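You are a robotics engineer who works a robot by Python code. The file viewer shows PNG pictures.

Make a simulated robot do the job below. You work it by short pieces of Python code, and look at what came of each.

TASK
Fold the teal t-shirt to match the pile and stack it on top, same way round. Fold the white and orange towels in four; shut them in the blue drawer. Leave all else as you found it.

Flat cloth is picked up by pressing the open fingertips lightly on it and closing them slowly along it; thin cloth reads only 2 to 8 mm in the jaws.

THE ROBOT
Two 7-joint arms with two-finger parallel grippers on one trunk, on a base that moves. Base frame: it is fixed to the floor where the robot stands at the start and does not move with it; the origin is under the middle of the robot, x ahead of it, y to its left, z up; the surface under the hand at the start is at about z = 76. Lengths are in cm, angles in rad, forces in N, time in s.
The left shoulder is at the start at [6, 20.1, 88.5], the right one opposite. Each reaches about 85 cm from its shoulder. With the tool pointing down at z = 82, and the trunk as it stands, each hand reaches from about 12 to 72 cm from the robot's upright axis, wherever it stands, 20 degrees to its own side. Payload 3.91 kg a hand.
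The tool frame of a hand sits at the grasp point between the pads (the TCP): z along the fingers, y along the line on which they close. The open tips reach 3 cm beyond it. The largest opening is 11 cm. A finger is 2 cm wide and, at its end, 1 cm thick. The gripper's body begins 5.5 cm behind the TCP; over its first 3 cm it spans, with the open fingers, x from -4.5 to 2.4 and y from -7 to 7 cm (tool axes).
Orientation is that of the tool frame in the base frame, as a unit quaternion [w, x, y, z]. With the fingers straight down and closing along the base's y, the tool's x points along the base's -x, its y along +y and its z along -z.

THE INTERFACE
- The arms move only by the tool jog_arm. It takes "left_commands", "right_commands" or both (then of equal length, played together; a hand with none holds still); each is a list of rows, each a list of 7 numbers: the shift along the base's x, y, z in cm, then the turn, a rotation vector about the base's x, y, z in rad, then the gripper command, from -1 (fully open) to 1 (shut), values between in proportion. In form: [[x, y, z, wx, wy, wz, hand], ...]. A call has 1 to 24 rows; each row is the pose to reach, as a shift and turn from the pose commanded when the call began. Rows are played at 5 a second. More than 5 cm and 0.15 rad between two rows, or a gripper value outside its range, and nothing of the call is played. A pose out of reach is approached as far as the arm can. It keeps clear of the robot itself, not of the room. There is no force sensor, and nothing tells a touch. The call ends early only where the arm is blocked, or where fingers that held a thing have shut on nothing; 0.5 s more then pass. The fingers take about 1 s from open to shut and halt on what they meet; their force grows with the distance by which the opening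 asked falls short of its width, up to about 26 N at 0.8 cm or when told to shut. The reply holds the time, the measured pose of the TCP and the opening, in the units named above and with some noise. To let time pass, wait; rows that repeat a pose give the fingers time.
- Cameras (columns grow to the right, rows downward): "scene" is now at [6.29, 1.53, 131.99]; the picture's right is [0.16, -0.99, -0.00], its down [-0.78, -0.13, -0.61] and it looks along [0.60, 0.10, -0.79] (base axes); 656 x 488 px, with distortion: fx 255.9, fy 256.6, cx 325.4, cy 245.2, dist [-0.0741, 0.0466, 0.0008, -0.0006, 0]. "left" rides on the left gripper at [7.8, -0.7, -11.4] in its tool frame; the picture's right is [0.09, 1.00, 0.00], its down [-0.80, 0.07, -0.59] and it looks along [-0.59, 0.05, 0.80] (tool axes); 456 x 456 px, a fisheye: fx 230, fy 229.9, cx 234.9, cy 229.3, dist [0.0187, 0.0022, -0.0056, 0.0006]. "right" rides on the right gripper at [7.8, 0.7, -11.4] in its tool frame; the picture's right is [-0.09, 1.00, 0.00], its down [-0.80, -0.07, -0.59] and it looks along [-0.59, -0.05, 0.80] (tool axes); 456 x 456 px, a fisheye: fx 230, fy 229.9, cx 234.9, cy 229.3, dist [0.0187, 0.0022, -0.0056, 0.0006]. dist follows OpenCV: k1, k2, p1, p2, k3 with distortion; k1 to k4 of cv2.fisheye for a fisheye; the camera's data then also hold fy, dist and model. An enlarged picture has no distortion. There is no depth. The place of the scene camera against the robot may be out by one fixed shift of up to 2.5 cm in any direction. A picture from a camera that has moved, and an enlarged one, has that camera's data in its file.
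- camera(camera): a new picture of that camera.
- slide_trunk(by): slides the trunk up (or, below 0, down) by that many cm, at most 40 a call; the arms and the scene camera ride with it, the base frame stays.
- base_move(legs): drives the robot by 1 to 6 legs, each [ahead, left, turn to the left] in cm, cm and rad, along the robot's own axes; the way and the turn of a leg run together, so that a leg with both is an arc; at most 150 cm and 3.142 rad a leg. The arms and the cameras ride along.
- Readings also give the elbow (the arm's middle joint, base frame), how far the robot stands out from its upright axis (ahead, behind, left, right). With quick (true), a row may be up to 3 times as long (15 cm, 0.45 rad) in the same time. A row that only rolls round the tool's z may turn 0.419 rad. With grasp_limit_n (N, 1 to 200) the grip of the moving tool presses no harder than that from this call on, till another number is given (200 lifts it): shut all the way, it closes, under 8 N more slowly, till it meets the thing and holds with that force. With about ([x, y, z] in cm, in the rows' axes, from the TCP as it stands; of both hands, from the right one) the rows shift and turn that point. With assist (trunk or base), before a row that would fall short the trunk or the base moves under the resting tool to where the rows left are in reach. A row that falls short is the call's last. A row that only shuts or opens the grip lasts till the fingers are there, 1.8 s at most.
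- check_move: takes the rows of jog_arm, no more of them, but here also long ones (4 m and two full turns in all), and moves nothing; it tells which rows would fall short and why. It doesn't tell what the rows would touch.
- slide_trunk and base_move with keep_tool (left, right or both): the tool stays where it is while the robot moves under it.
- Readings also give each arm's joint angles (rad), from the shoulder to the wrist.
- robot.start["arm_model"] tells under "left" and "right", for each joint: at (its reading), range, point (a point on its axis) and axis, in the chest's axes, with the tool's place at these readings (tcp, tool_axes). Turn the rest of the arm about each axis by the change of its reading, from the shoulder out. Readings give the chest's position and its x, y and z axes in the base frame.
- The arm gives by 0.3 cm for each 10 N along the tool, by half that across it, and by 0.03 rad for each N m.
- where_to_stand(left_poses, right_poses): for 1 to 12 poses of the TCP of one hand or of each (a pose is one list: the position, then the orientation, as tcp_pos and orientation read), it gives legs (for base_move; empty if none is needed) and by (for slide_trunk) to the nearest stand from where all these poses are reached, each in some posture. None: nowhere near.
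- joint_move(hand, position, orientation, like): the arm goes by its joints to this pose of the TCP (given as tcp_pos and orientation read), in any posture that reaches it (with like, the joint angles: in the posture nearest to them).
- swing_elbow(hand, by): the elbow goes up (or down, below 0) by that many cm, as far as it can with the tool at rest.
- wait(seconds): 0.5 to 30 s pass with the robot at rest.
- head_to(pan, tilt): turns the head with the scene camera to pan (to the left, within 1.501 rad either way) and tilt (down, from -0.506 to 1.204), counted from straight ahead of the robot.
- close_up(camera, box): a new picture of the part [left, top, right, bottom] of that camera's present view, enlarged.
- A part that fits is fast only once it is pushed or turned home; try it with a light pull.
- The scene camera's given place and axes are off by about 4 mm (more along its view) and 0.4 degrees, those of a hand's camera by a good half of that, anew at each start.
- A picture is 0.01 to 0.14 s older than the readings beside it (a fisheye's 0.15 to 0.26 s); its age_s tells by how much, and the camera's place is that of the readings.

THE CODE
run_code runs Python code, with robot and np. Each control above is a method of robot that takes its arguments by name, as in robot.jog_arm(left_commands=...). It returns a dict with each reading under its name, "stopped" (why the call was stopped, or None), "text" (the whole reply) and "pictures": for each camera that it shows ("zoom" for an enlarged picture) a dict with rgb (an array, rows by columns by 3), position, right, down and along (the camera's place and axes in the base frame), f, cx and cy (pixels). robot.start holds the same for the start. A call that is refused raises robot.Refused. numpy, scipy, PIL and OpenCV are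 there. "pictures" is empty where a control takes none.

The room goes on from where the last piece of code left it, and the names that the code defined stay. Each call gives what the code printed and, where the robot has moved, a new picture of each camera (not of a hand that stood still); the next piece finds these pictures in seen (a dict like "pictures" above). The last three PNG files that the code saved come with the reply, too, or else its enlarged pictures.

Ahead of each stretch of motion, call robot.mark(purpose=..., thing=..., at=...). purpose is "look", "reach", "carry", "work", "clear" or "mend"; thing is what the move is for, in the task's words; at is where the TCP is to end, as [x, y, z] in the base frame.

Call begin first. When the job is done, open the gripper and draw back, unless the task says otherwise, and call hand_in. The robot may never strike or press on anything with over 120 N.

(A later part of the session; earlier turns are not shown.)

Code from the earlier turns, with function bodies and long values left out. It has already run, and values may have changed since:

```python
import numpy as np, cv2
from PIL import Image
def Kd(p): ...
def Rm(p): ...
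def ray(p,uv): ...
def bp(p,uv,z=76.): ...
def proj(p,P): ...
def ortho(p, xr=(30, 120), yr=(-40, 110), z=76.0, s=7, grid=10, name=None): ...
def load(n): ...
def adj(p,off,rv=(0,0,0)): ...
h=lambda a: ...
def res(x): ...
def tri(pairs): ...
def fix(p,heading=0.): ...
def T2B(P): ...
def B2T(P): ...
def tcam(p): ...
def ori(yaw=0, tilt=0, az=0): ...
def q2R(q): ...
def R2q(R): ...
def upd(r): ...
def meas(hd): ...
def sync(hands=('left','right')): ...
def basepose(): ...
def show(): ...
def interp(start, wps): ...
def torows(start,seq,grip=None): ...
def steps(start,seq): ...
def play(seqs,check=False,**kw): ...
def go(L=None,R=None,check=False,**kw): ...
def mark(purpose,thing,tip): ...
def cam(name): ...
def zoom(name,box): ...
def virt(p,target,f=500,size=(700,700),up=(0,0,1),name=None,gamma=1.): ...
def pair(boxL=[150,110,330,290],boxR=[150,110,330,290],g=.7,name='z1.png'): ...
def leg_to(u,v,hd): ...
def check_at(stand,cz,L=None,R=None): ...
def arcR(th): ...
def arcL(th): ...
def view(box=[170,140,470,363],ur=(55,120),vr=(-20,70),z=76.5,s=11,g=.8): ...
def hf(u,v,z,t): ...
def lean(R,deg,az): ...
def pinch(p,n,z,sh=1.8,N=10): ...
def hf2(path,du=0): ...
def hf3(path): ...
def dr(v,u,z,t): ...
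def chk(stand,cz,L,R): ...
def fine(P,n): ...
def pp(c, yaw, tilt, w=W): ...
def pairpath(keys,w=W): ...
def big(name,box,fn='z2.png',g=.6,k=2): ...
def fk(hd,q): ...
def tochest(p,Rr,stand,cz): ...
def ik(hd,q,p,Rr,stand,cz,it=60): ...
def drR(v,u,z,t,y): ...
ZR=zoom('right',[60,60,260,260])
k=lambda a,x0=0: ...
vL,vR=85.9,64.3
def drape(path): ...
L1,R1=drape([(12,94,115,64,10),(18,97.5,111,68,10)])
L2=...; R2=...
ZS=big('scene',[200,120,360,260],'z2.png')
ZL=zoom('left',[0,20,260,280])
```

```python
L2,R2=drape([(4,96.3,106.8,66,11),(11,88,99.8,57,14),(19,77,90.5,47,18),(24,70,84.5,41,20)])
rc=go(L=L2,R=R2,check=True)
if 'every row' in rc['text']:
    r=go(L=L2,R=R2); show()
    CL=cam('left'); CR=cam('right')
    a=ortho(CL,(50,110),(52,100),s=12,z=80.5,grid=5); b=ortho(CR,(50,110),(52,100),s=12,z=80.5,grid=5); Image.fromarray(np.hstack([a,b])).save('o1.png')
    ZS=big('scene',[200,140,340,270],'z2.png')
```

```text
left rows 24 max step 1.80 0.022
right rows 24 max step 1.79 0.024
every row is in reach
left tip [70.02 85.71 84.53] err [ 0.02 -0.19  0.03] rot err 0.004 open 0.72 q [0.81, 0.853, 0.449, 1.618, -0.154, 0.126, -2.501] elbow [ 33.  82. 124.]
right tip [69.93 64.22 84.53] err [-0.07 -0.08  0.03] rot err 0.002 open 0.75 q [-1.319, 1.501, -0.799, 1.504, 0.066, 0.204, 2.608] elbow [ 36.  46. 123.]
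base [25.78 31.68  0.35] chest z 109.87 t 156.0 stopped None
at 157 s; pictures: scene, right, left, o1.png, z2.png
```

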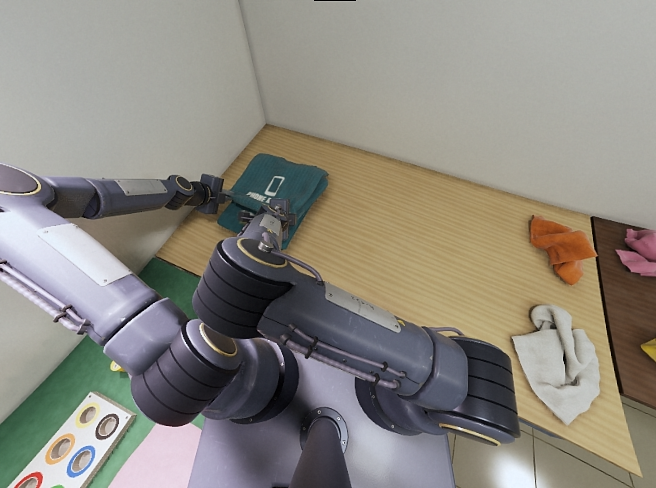

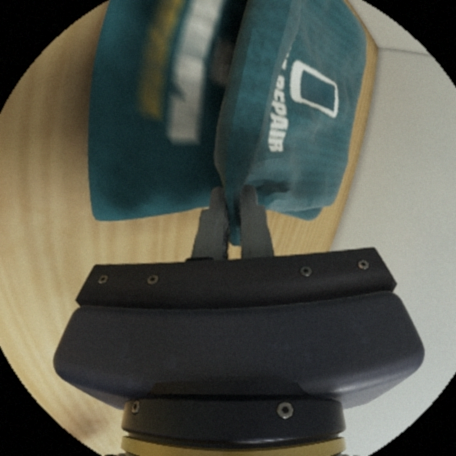

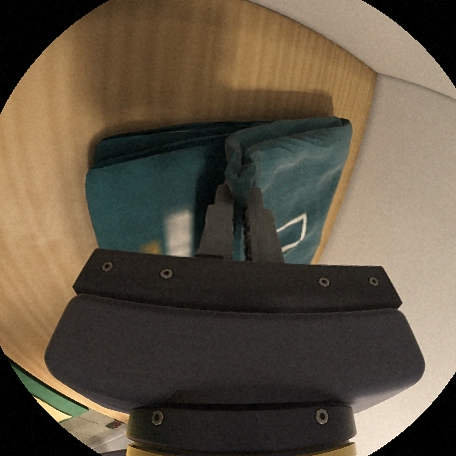

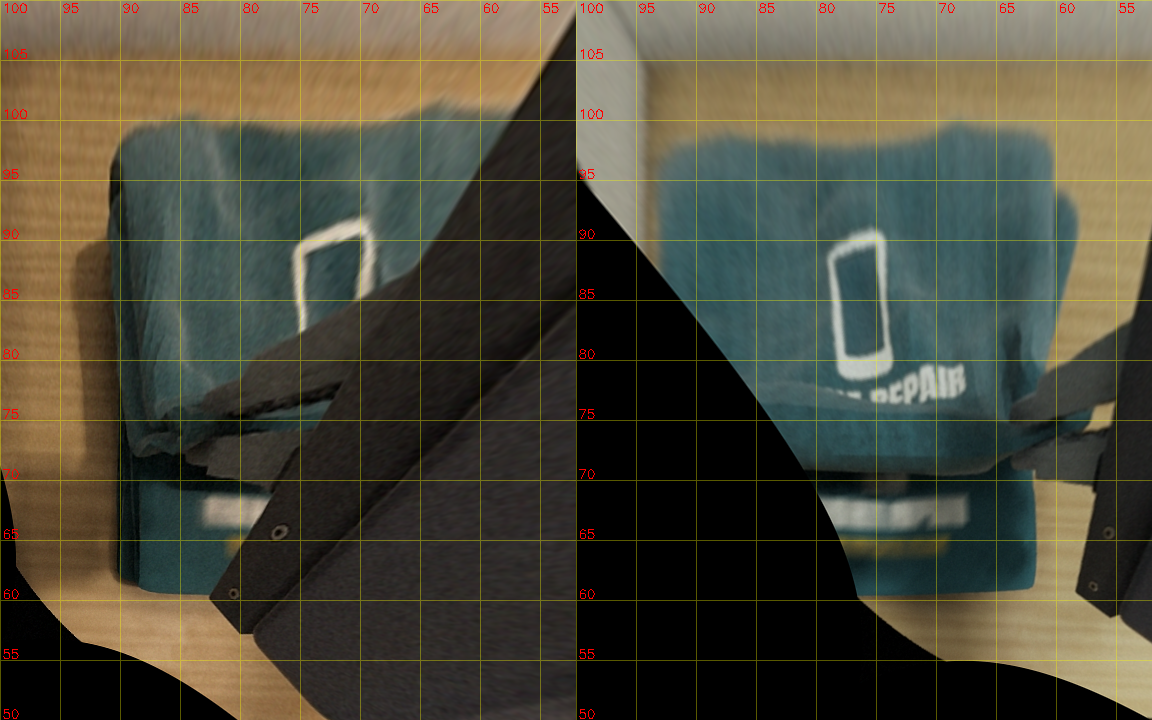

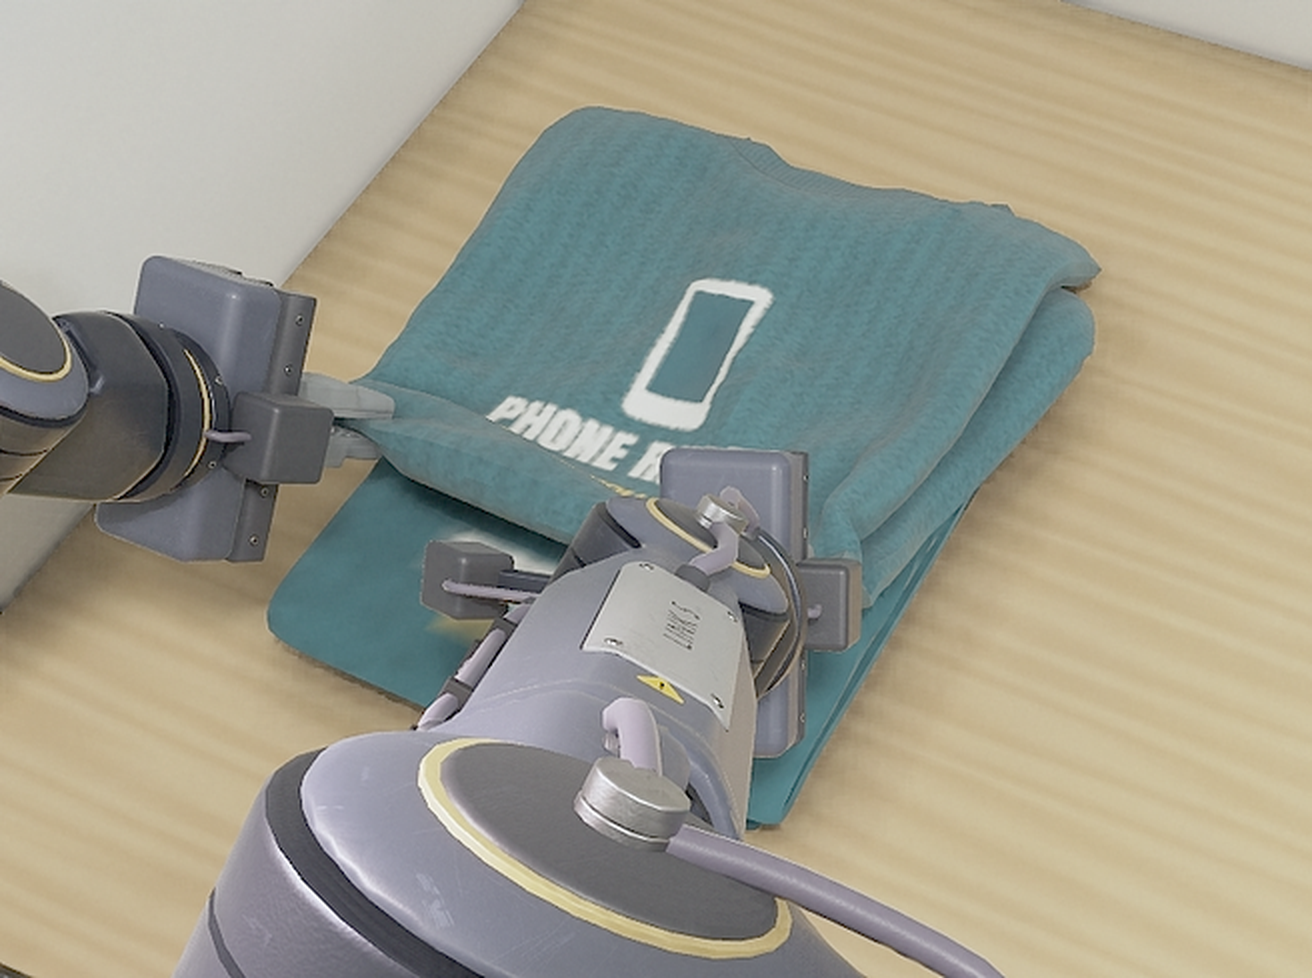

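```python
L2,R2=drape([(4,67,82.3,41,20),(8,64.8,81.4,42,20)])
rc=go(L=L2,R=R2,check=True)
if 'every row' in rc['text']:
    r=go(L=L2,R=R2); show()
    CL=cam('left'); CR=cam('right')
    ZS=big('scene',[200,140,340,270],'z2.png'); ortho(ZS,(50,110),(52,100),s=14,z=80.5,grid=5,name='o1.png'); pair([110,80,370,340],[120,20,380,280],g=.55)
```

```text
left rows 8 max step 1.07 0.004
right rows 8 max step 1.07 0.004
every row is in reach
left tip [64.82 85.73 81.48] err [ 0.02 -0.17  0.08] rot err 0.005 open 0.72 q [1.035, 0.904, 0.572, 1.731, -0.237, 0.038, -2.595] elbow [ 27.  84. 122.]
right tip [64.75 64.22 81.41] err [-0.05 -0.08  0.01] rot err 0.002 open 0.75 q [-1.45, 1.592, -0.775, 1.552, -0.042, 0.18, 2.875] elbow [ 31.  46. 121.]
base [25.78 31.68  0.35] chest z 109.86 t 164.8 stopped None
at 167 s; pictures: scene, right, left, z2.png, o1.png, z1.png
```

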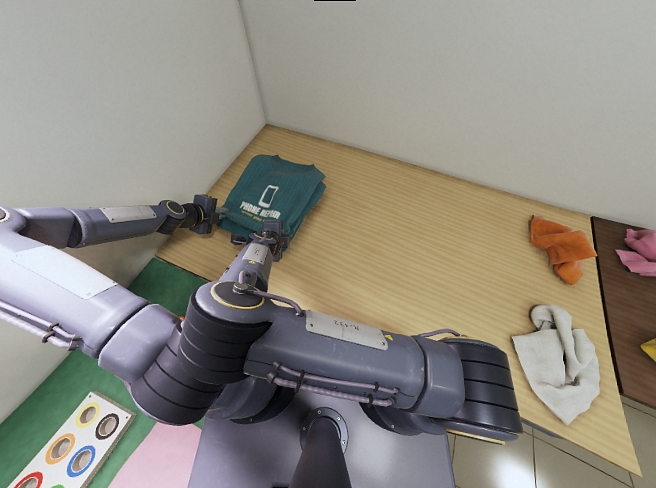

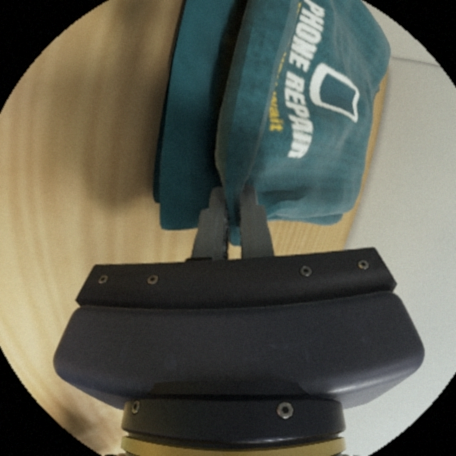

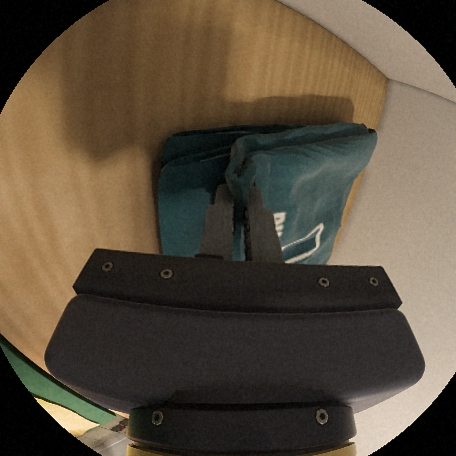

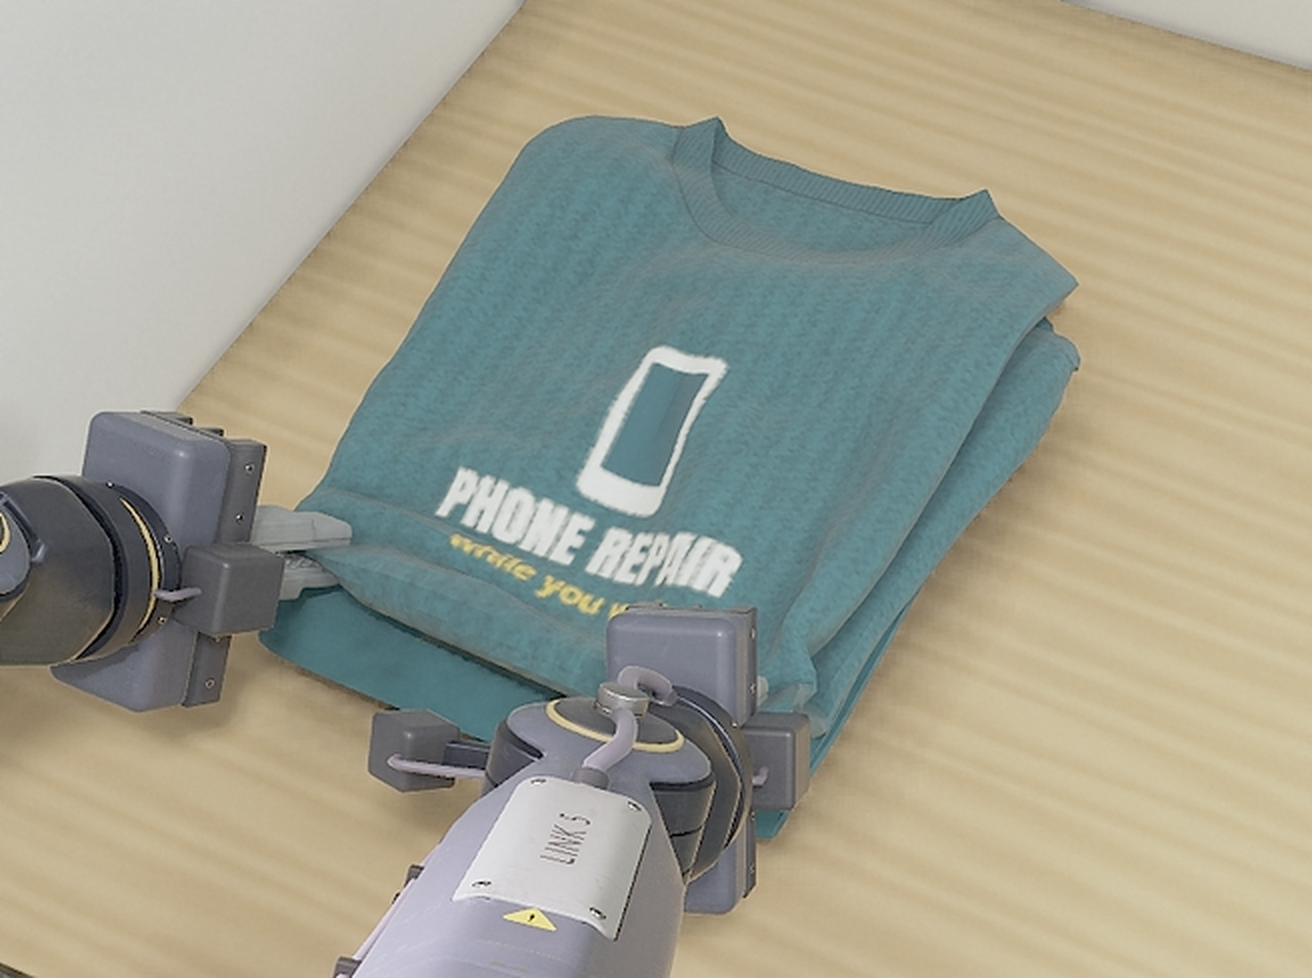

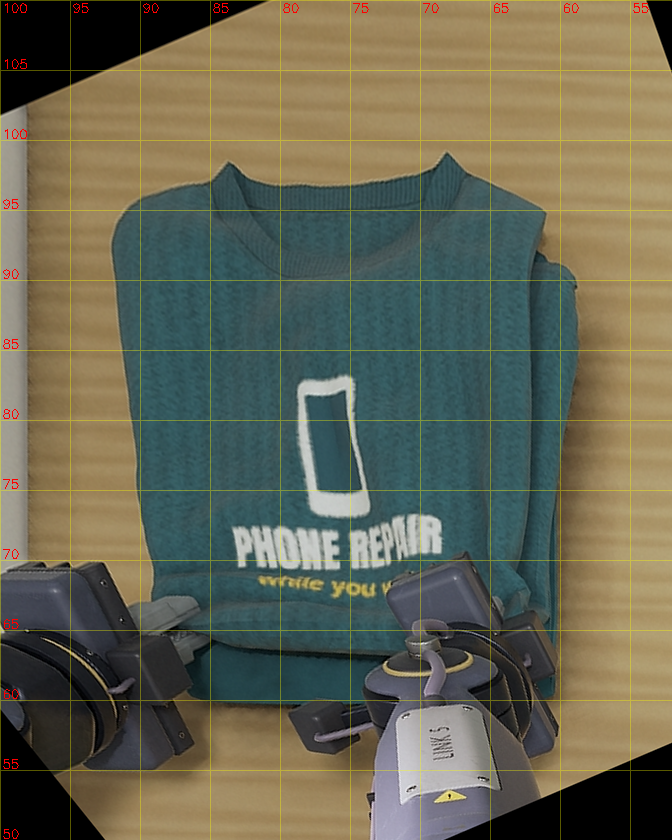

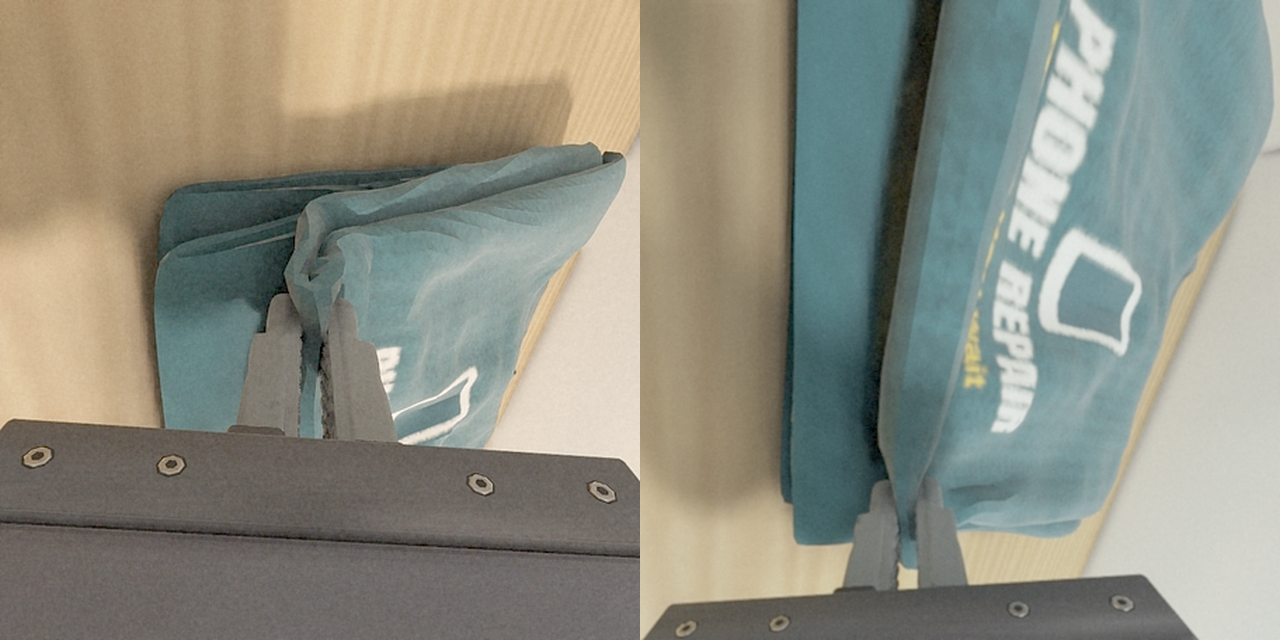

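```python
def drape2(path):
    return [(t,*dr(vL,u,z,tl),g) for t,u,z,tl,y,g in path],[(t,*drR(vR,u,z,tl,y),g) for t,u,z,tl,y,g in path]
L2,R2=drape2([(3,63.3,81.3,42,20,0),(4,63.2,81.5,42,20,2.0),(5,63.1,81.8,42,20,3.6),(6,62.9,82.0,42,20,3.6),(10,59.3,83.8,38,21,3.8),(15,57,90,25,24,4.5)])
rc=go(L=L2,R=R2,check=True)
if 'every row' in rc['text']:
    mark('clear','teal t-shirt',[57,86,90])
    r=go(L=L2,R=R2); show()
    CL=cam('left'); CR=cam('right')
    a=ortho(CL,(50,110),(52,100),s=12,z=81.5,grid=5); b=ortho(CR,(50,110),(52,100),s=12,z=81.5,grid=5); Image.fromarray(np.hstack([a,b])).save('o1.png')
    ZS=big('scene',[200,140,340,270],'z2.png')
```

```text
left rows 15 max step 1.68 0.045
right rows 15 max step 1.68 0.047
right hand would fall short: row 1, 2, 3, 4 (row 1: the arm would meet the other arm; short by 0.6 cm and 0.0 rad; another posture of the arm reaches the last pose; with assist the robot looks for a place from which the rows are in reach)
at 168 s; pictures: scene
```

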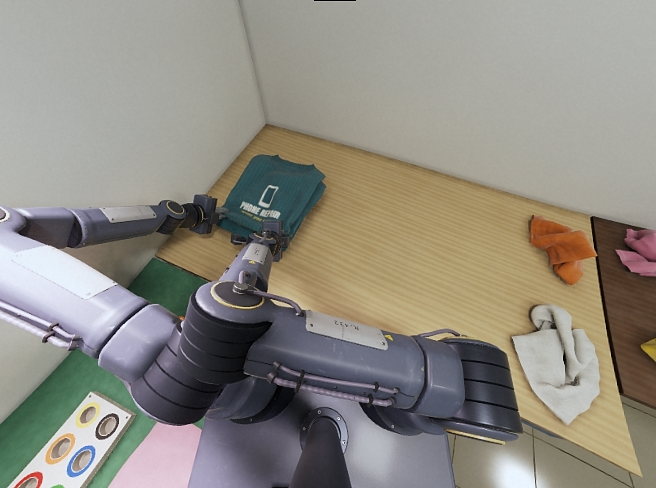

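```python
show()
L2=drape2([(3,63.3,81.3,42,20,0),(4,63.2,81.5,42,20,2.0),(5,63.1,81.8,42,20,3.6),(6,62.9,82.0,42,20,3.6),(10,59.3,83.8,38,21,3.8),(15,57,90,25,24,4.5)])[0]
for tl,y in((36,22),(34,24),(36,27)):
    R2=drape2([(3,63.3,81.2,tl,y,0),(4,63.2,81.4,tl,y,2.0),(5,63.1,81.6,tl,y,3.6),(6,62.9,81.8,tl,y,3.6),(10,59.5,83.8,tl-10,y+4,3.8),(15,57.5,90,tl-22,y+14,4.5)])[1]
    print(tl,y); go(L=L2,R=R2,check=True)
```

```text
left tip [64.82 85.73 81.48] err [ 0.02 -0.17  0.08] rot err 0.005 open 0.72 q [1.035, 0.904, 0.572, 1.731, -0.237, 0.038, -2.595] elbow [ 27.  84. 122.]
right tip [64.75 64.22 81.41] err [-0.05 -0.08  0.01] rot err 0.002 open 0.75 q [-1.45, 1.592, -0.775, 1.552, -0.042, 0.18, 2.875] elbow [ 31.  46. 121.]
base [25.78 31.68  0.35] chest z 109.86 t 164.8 stopped None
36 22
left rows 15 max step 1.68 0.045
right rows 15 max step 1.63 0.054
every row is in reach
34 24
left rows 15 max step 1.68 0.045
right rows 15 max step 1.62 0.054
every row is in reach
36 27
left rows 15 max step 1.68 0.045
right rows 15 max step 1.63 0.054
every row is in reach
at 168 s; pictures: scene
```

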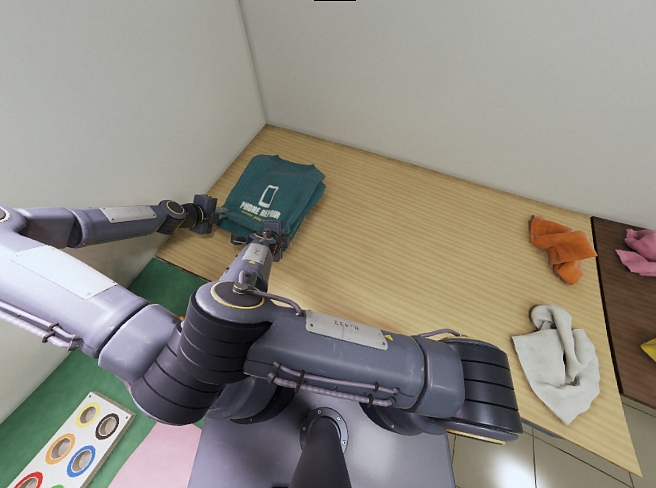

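```python
tl,y=36,22
R2=drape2([(3,63.3,81.2,tl,y,0),(4,63.2,81.4,tl,y,2.0),(5,63.1,81.6,tl,y,3.6),(6,62.9,81.8,tl,y,3.6),(10,59.5,84.3,tl-8,y+4,3.8),(15,57.5,90,tl-22,y+14,4.5)])[1]
rc=go(L=L2,R=R2,check=True)
if 'every row' in rc['text']:
    mark('clear','teal t-shirt',[57,86,90])
    r=go(L=L2,R=R2); show()
    CL=cam('left'); CR=cam('right')
    ZS=big('scene',[200,140,340,270],'z2.png'); ortho(ZS,(50,110),(52,100),s=14,z=81.5,grid=5,name='o1.png'); pair([150,20,430,300],[150,0,430,280],g=.55)
```

```text
left rows 15 max step 1.68 0.045
right rows 15 max step 1.42 0.060
every row is in reach
left tip [56.98 85.81 90.1 ] err [-0.02 -0.09  0.1 ] rot err 0.004 open 4.53 q [0.862, 0.49, 0.365, 1.831, -0.258, 0.408, -2.358] elbow [ 27.  77. 134.]
right tip [57.46 64.23 90.03] err [-0.04 -0.07  0.03] rot err 0.003 open 4.35 q [-1.175, 1.133, -0.422, 1.484, 0.047, 0.656, 2.183] elbow [ 42.  39. 133.]
base [25.78 31.68  0.35] chest z 109.87 t 172.0 stopped None
at 172 s; pictures: scene, right, left, z2.png, o1.png, z1.png
```

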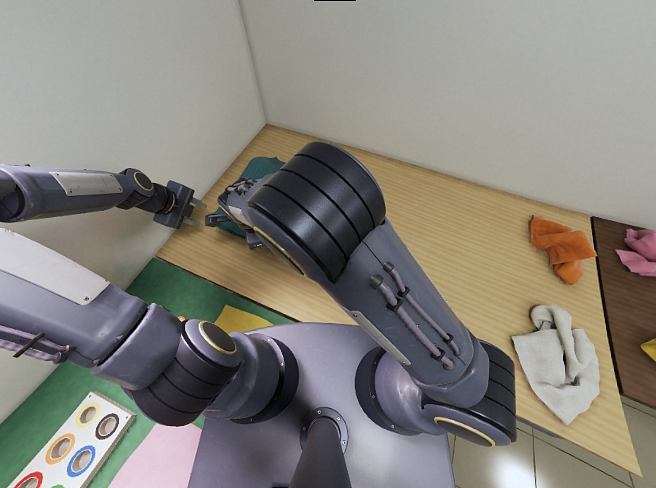

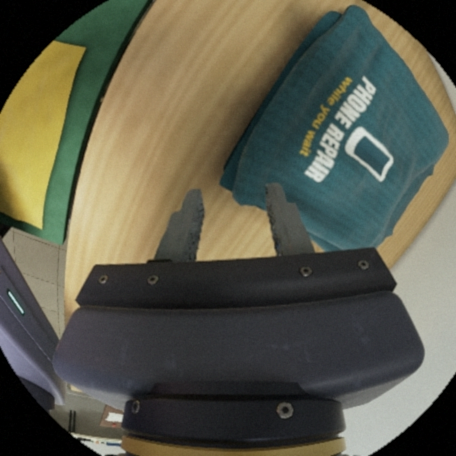

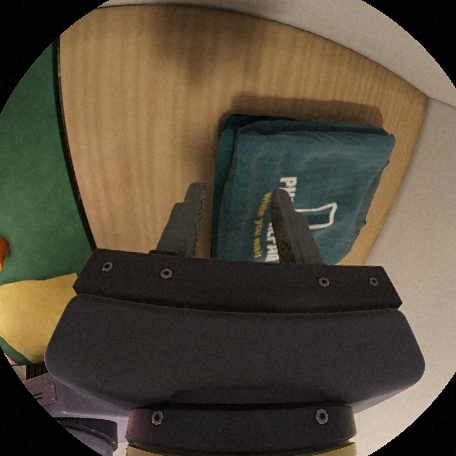

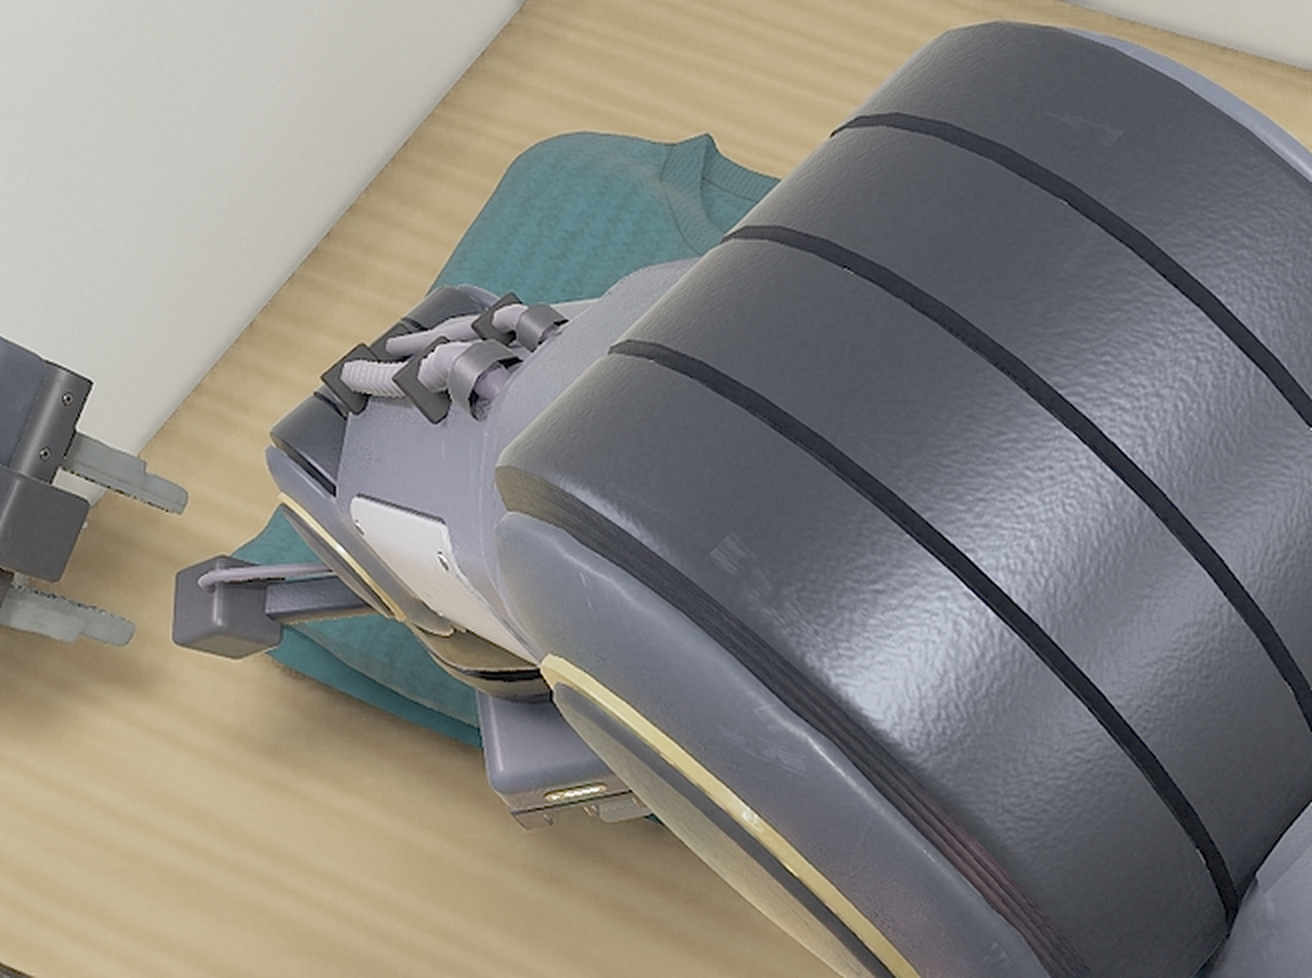

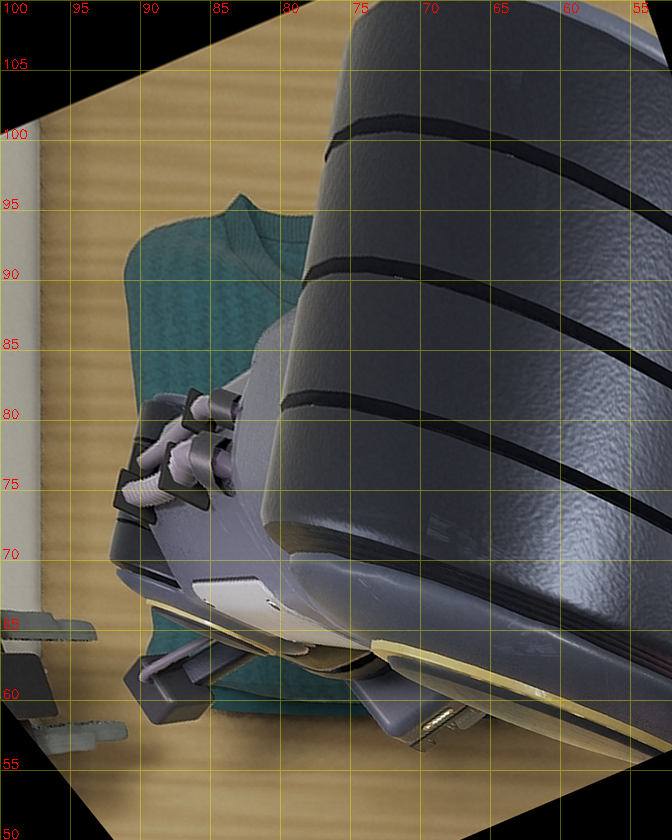

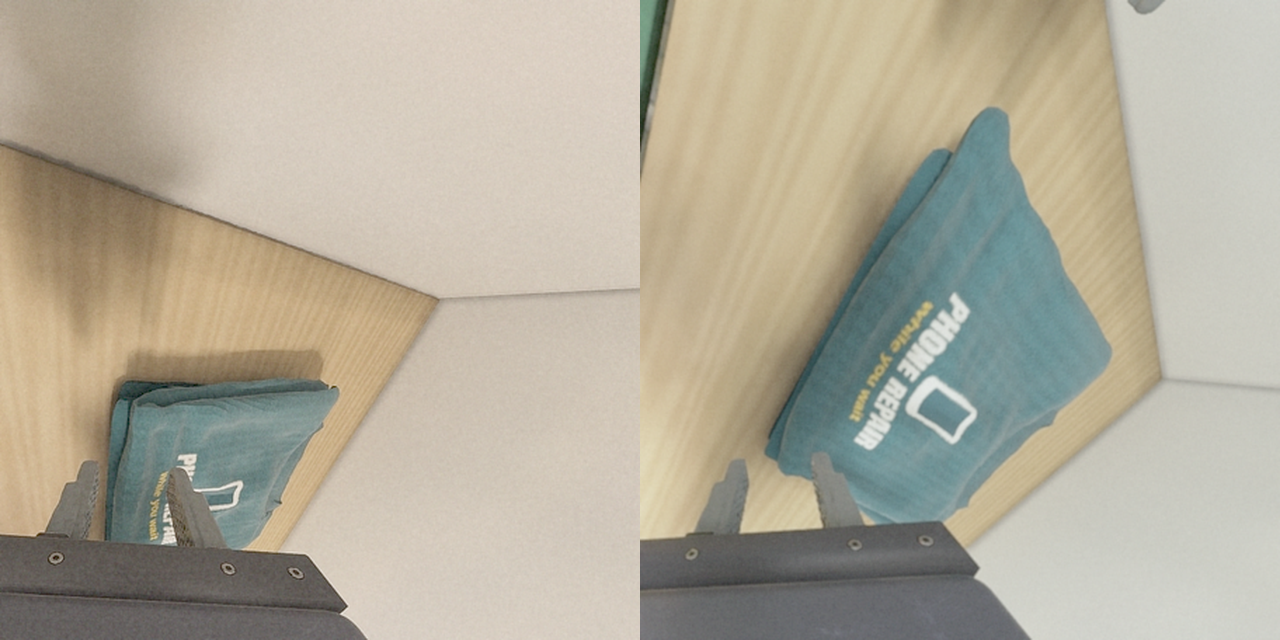

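```python
ZW=big('scene',[490,295,630,435],'z1.png',g=.9); ZO=big('scene',[510,200,620,295],'z2.png',g=.7)
a=ortho(ZW,(42,84),(-36,-4),s=18,z=77,grid=5); b=ortho(ZO,(80,122),(-38,-6),s=18,z=77,grid=5); Image.fromarray(np.hstack([a,b])).save('o1.png')
```

```text
at 172 s; pictures: z1.png, z2.png, o1.png
```

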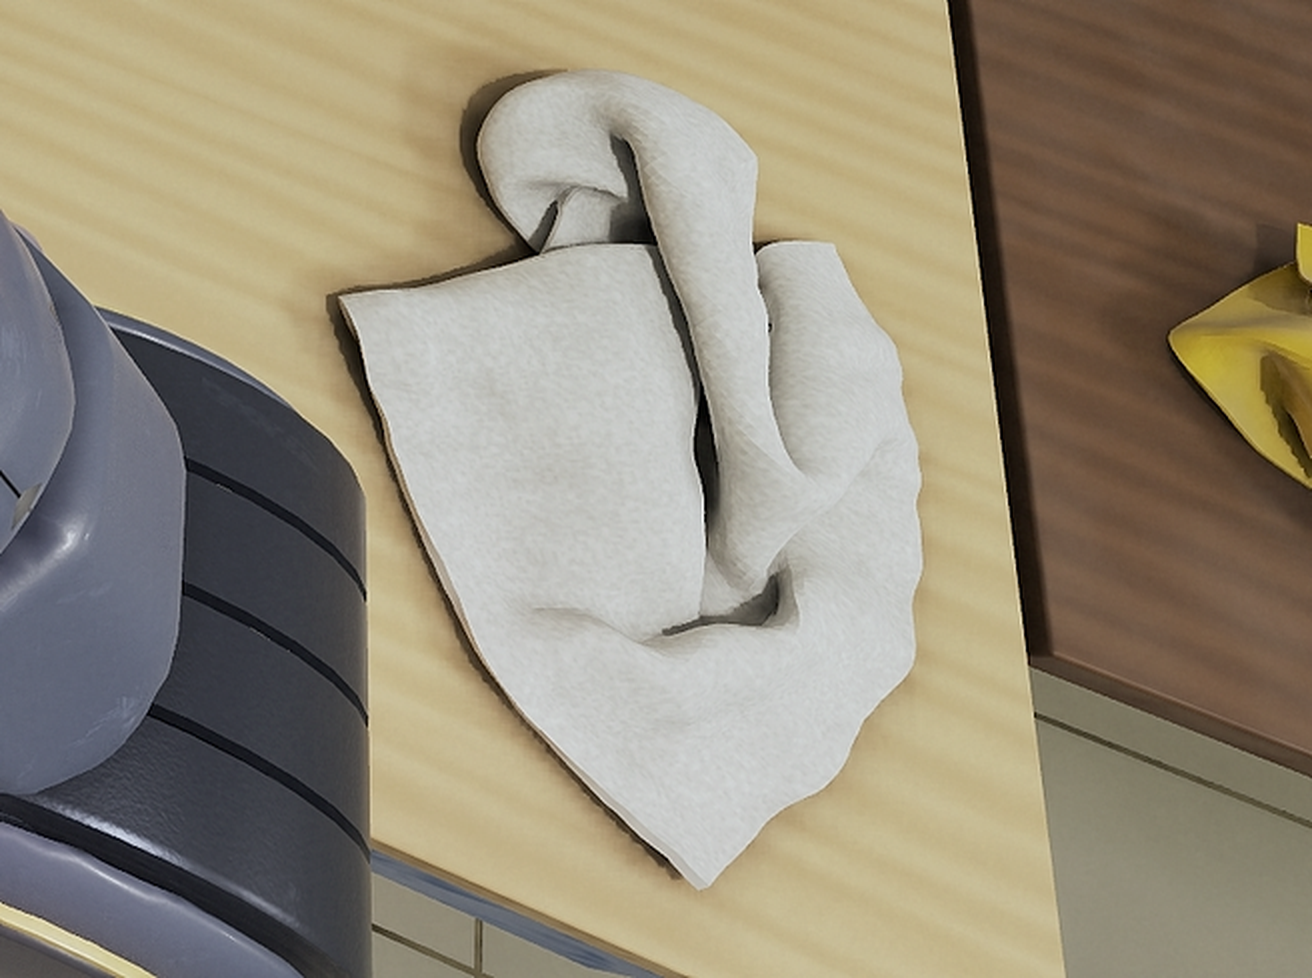

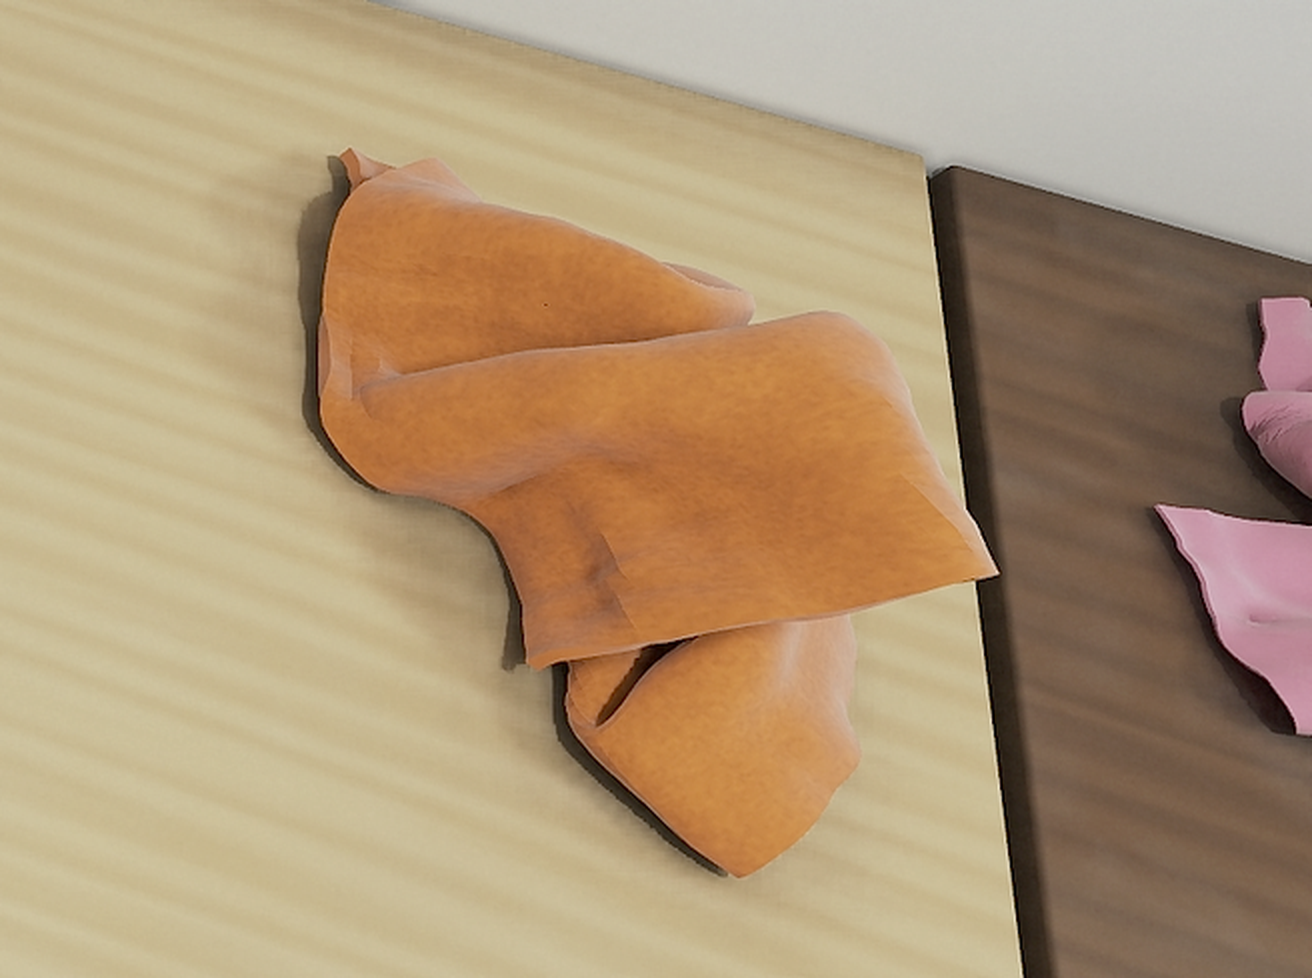

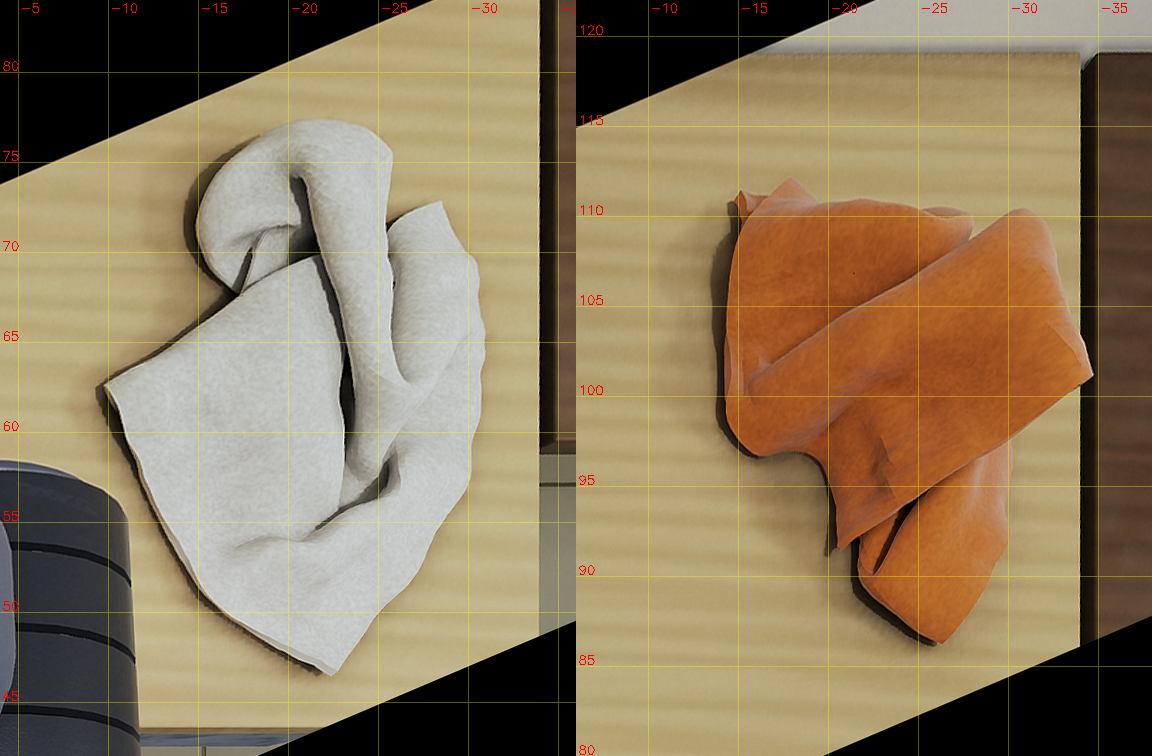

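```python
def rel(x,y,z,b=None):
    b=basepose() if b is None else b; c,s_=np.cos(b[2]),np.sin(b[2]); return [b[0]+c*x-s_*y,b[1]+s_*x+c*y,z]
mark('reach','white towel',[60,-12,77])
L=[(16,rel(50,24,96),ori(-100),5)]; R=[(16,rel(42,-18,96),ori(55),5)]
rc=go(L=L,R=R,check=True)
if 'every row' in rc['text']:
    r=go(L=L,R=R); show()
    CL=cam('left'); ortho(CL,(50,110),(52,100),s=14,z=81,grid=5,name='o1.png'); ZS=big('scene',[200,140,340,270],'z2.png')
```

```text
left rows 16 max step 1.14 0.029
right rows 16 max step 2.43 0.120
every row is in reach
left tip [64.6  71.09 96.14] err [ 0.   -0.21  0.14] rot err 0.000 open 5.13 q [0.098, 0.571, 0.14, 1.62, -0.504, 1.021, -1.792] elbow [ 38.  70. 136.]
right tip [71.35 29.02 96.  ] err [-0.05 -0.06  0.  ] rot err 0.009 open 4.95 q [-0.122, 0.431, 0.024, 1.932, -0.459, 0.892, -0.15] elbow [ 55.  11. 139.]
base [25.78 31.68  0.35] chest z 109.86 t 176.4 stopped None
at 176 s; pictures: scene, right, left, o1.png, z2.png
```

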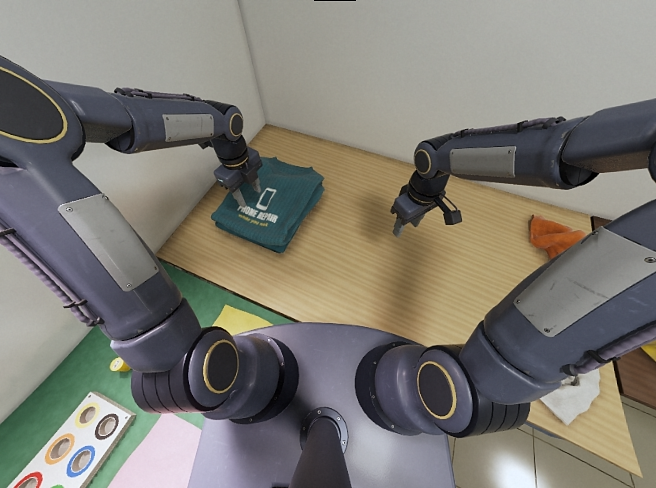

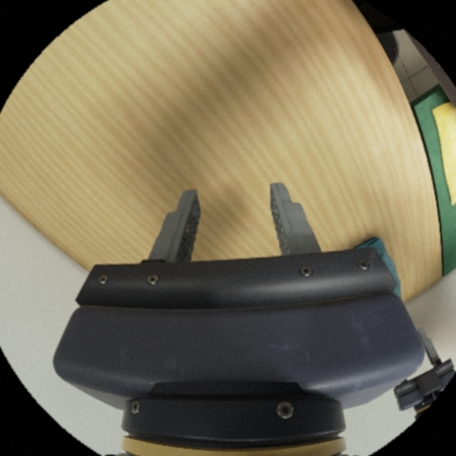

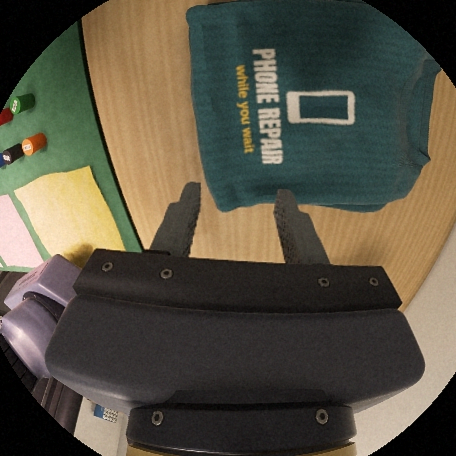

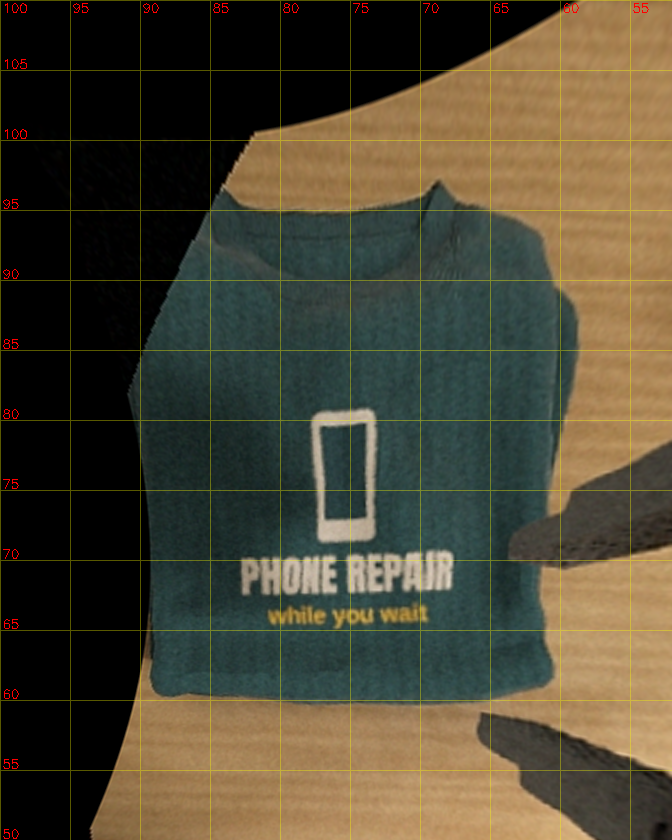

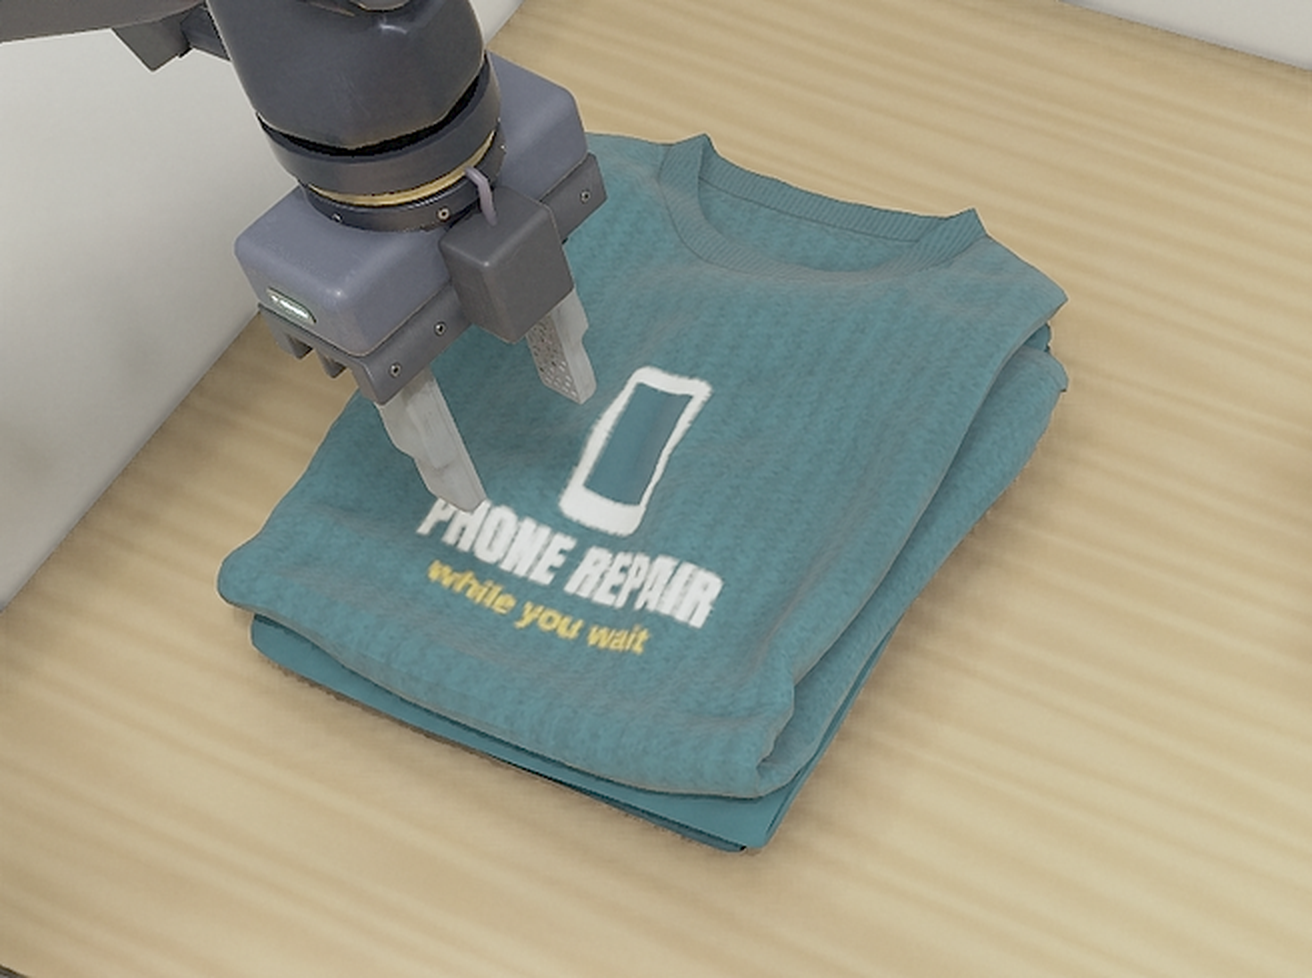

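```python
r=robot.base_move(legs=[leg_to(12,-16,0)]); upd(r); sync(); show()
ZW=big('scene',[270,190,410,300],'z1.png',g=1.0); ZO=big('scene',[295,130,385,200],'z2.png',g=.7)
a=ortho(ZW,(42,84),(-36,-4),s=18,z=77,grid=5); b=ortho(ZO,(80,122),(-38,-6),s=18,z=77,grid=5); Image.fromarray(np.hstack([a,b])).save('o1.png')
```

```text
left tip [61.7   7.68 96.12] err [0. 0. 0.] rot err 0.000 open 5.13 q [0.098, 0.572, 0.14, 1.62, -0.504, 1.021, -1.792] elbow [ 36.  16. 136.]
right tip [ 53.25 -34.06  95.96] err [0. 0. 0.] rot err 0.000 open 4.95 q [-0.126, 0.429, 0.023, 1.937, -0.466, 0.881, -0.143] elbow [ 31. -45. 139.]
base [ 11.51 -15.78  -0.01] chest z 109.86 t 179.7 stopped None
at 180 s; pictures: scene, right, left, z1.png, z2.png, o1.png
```

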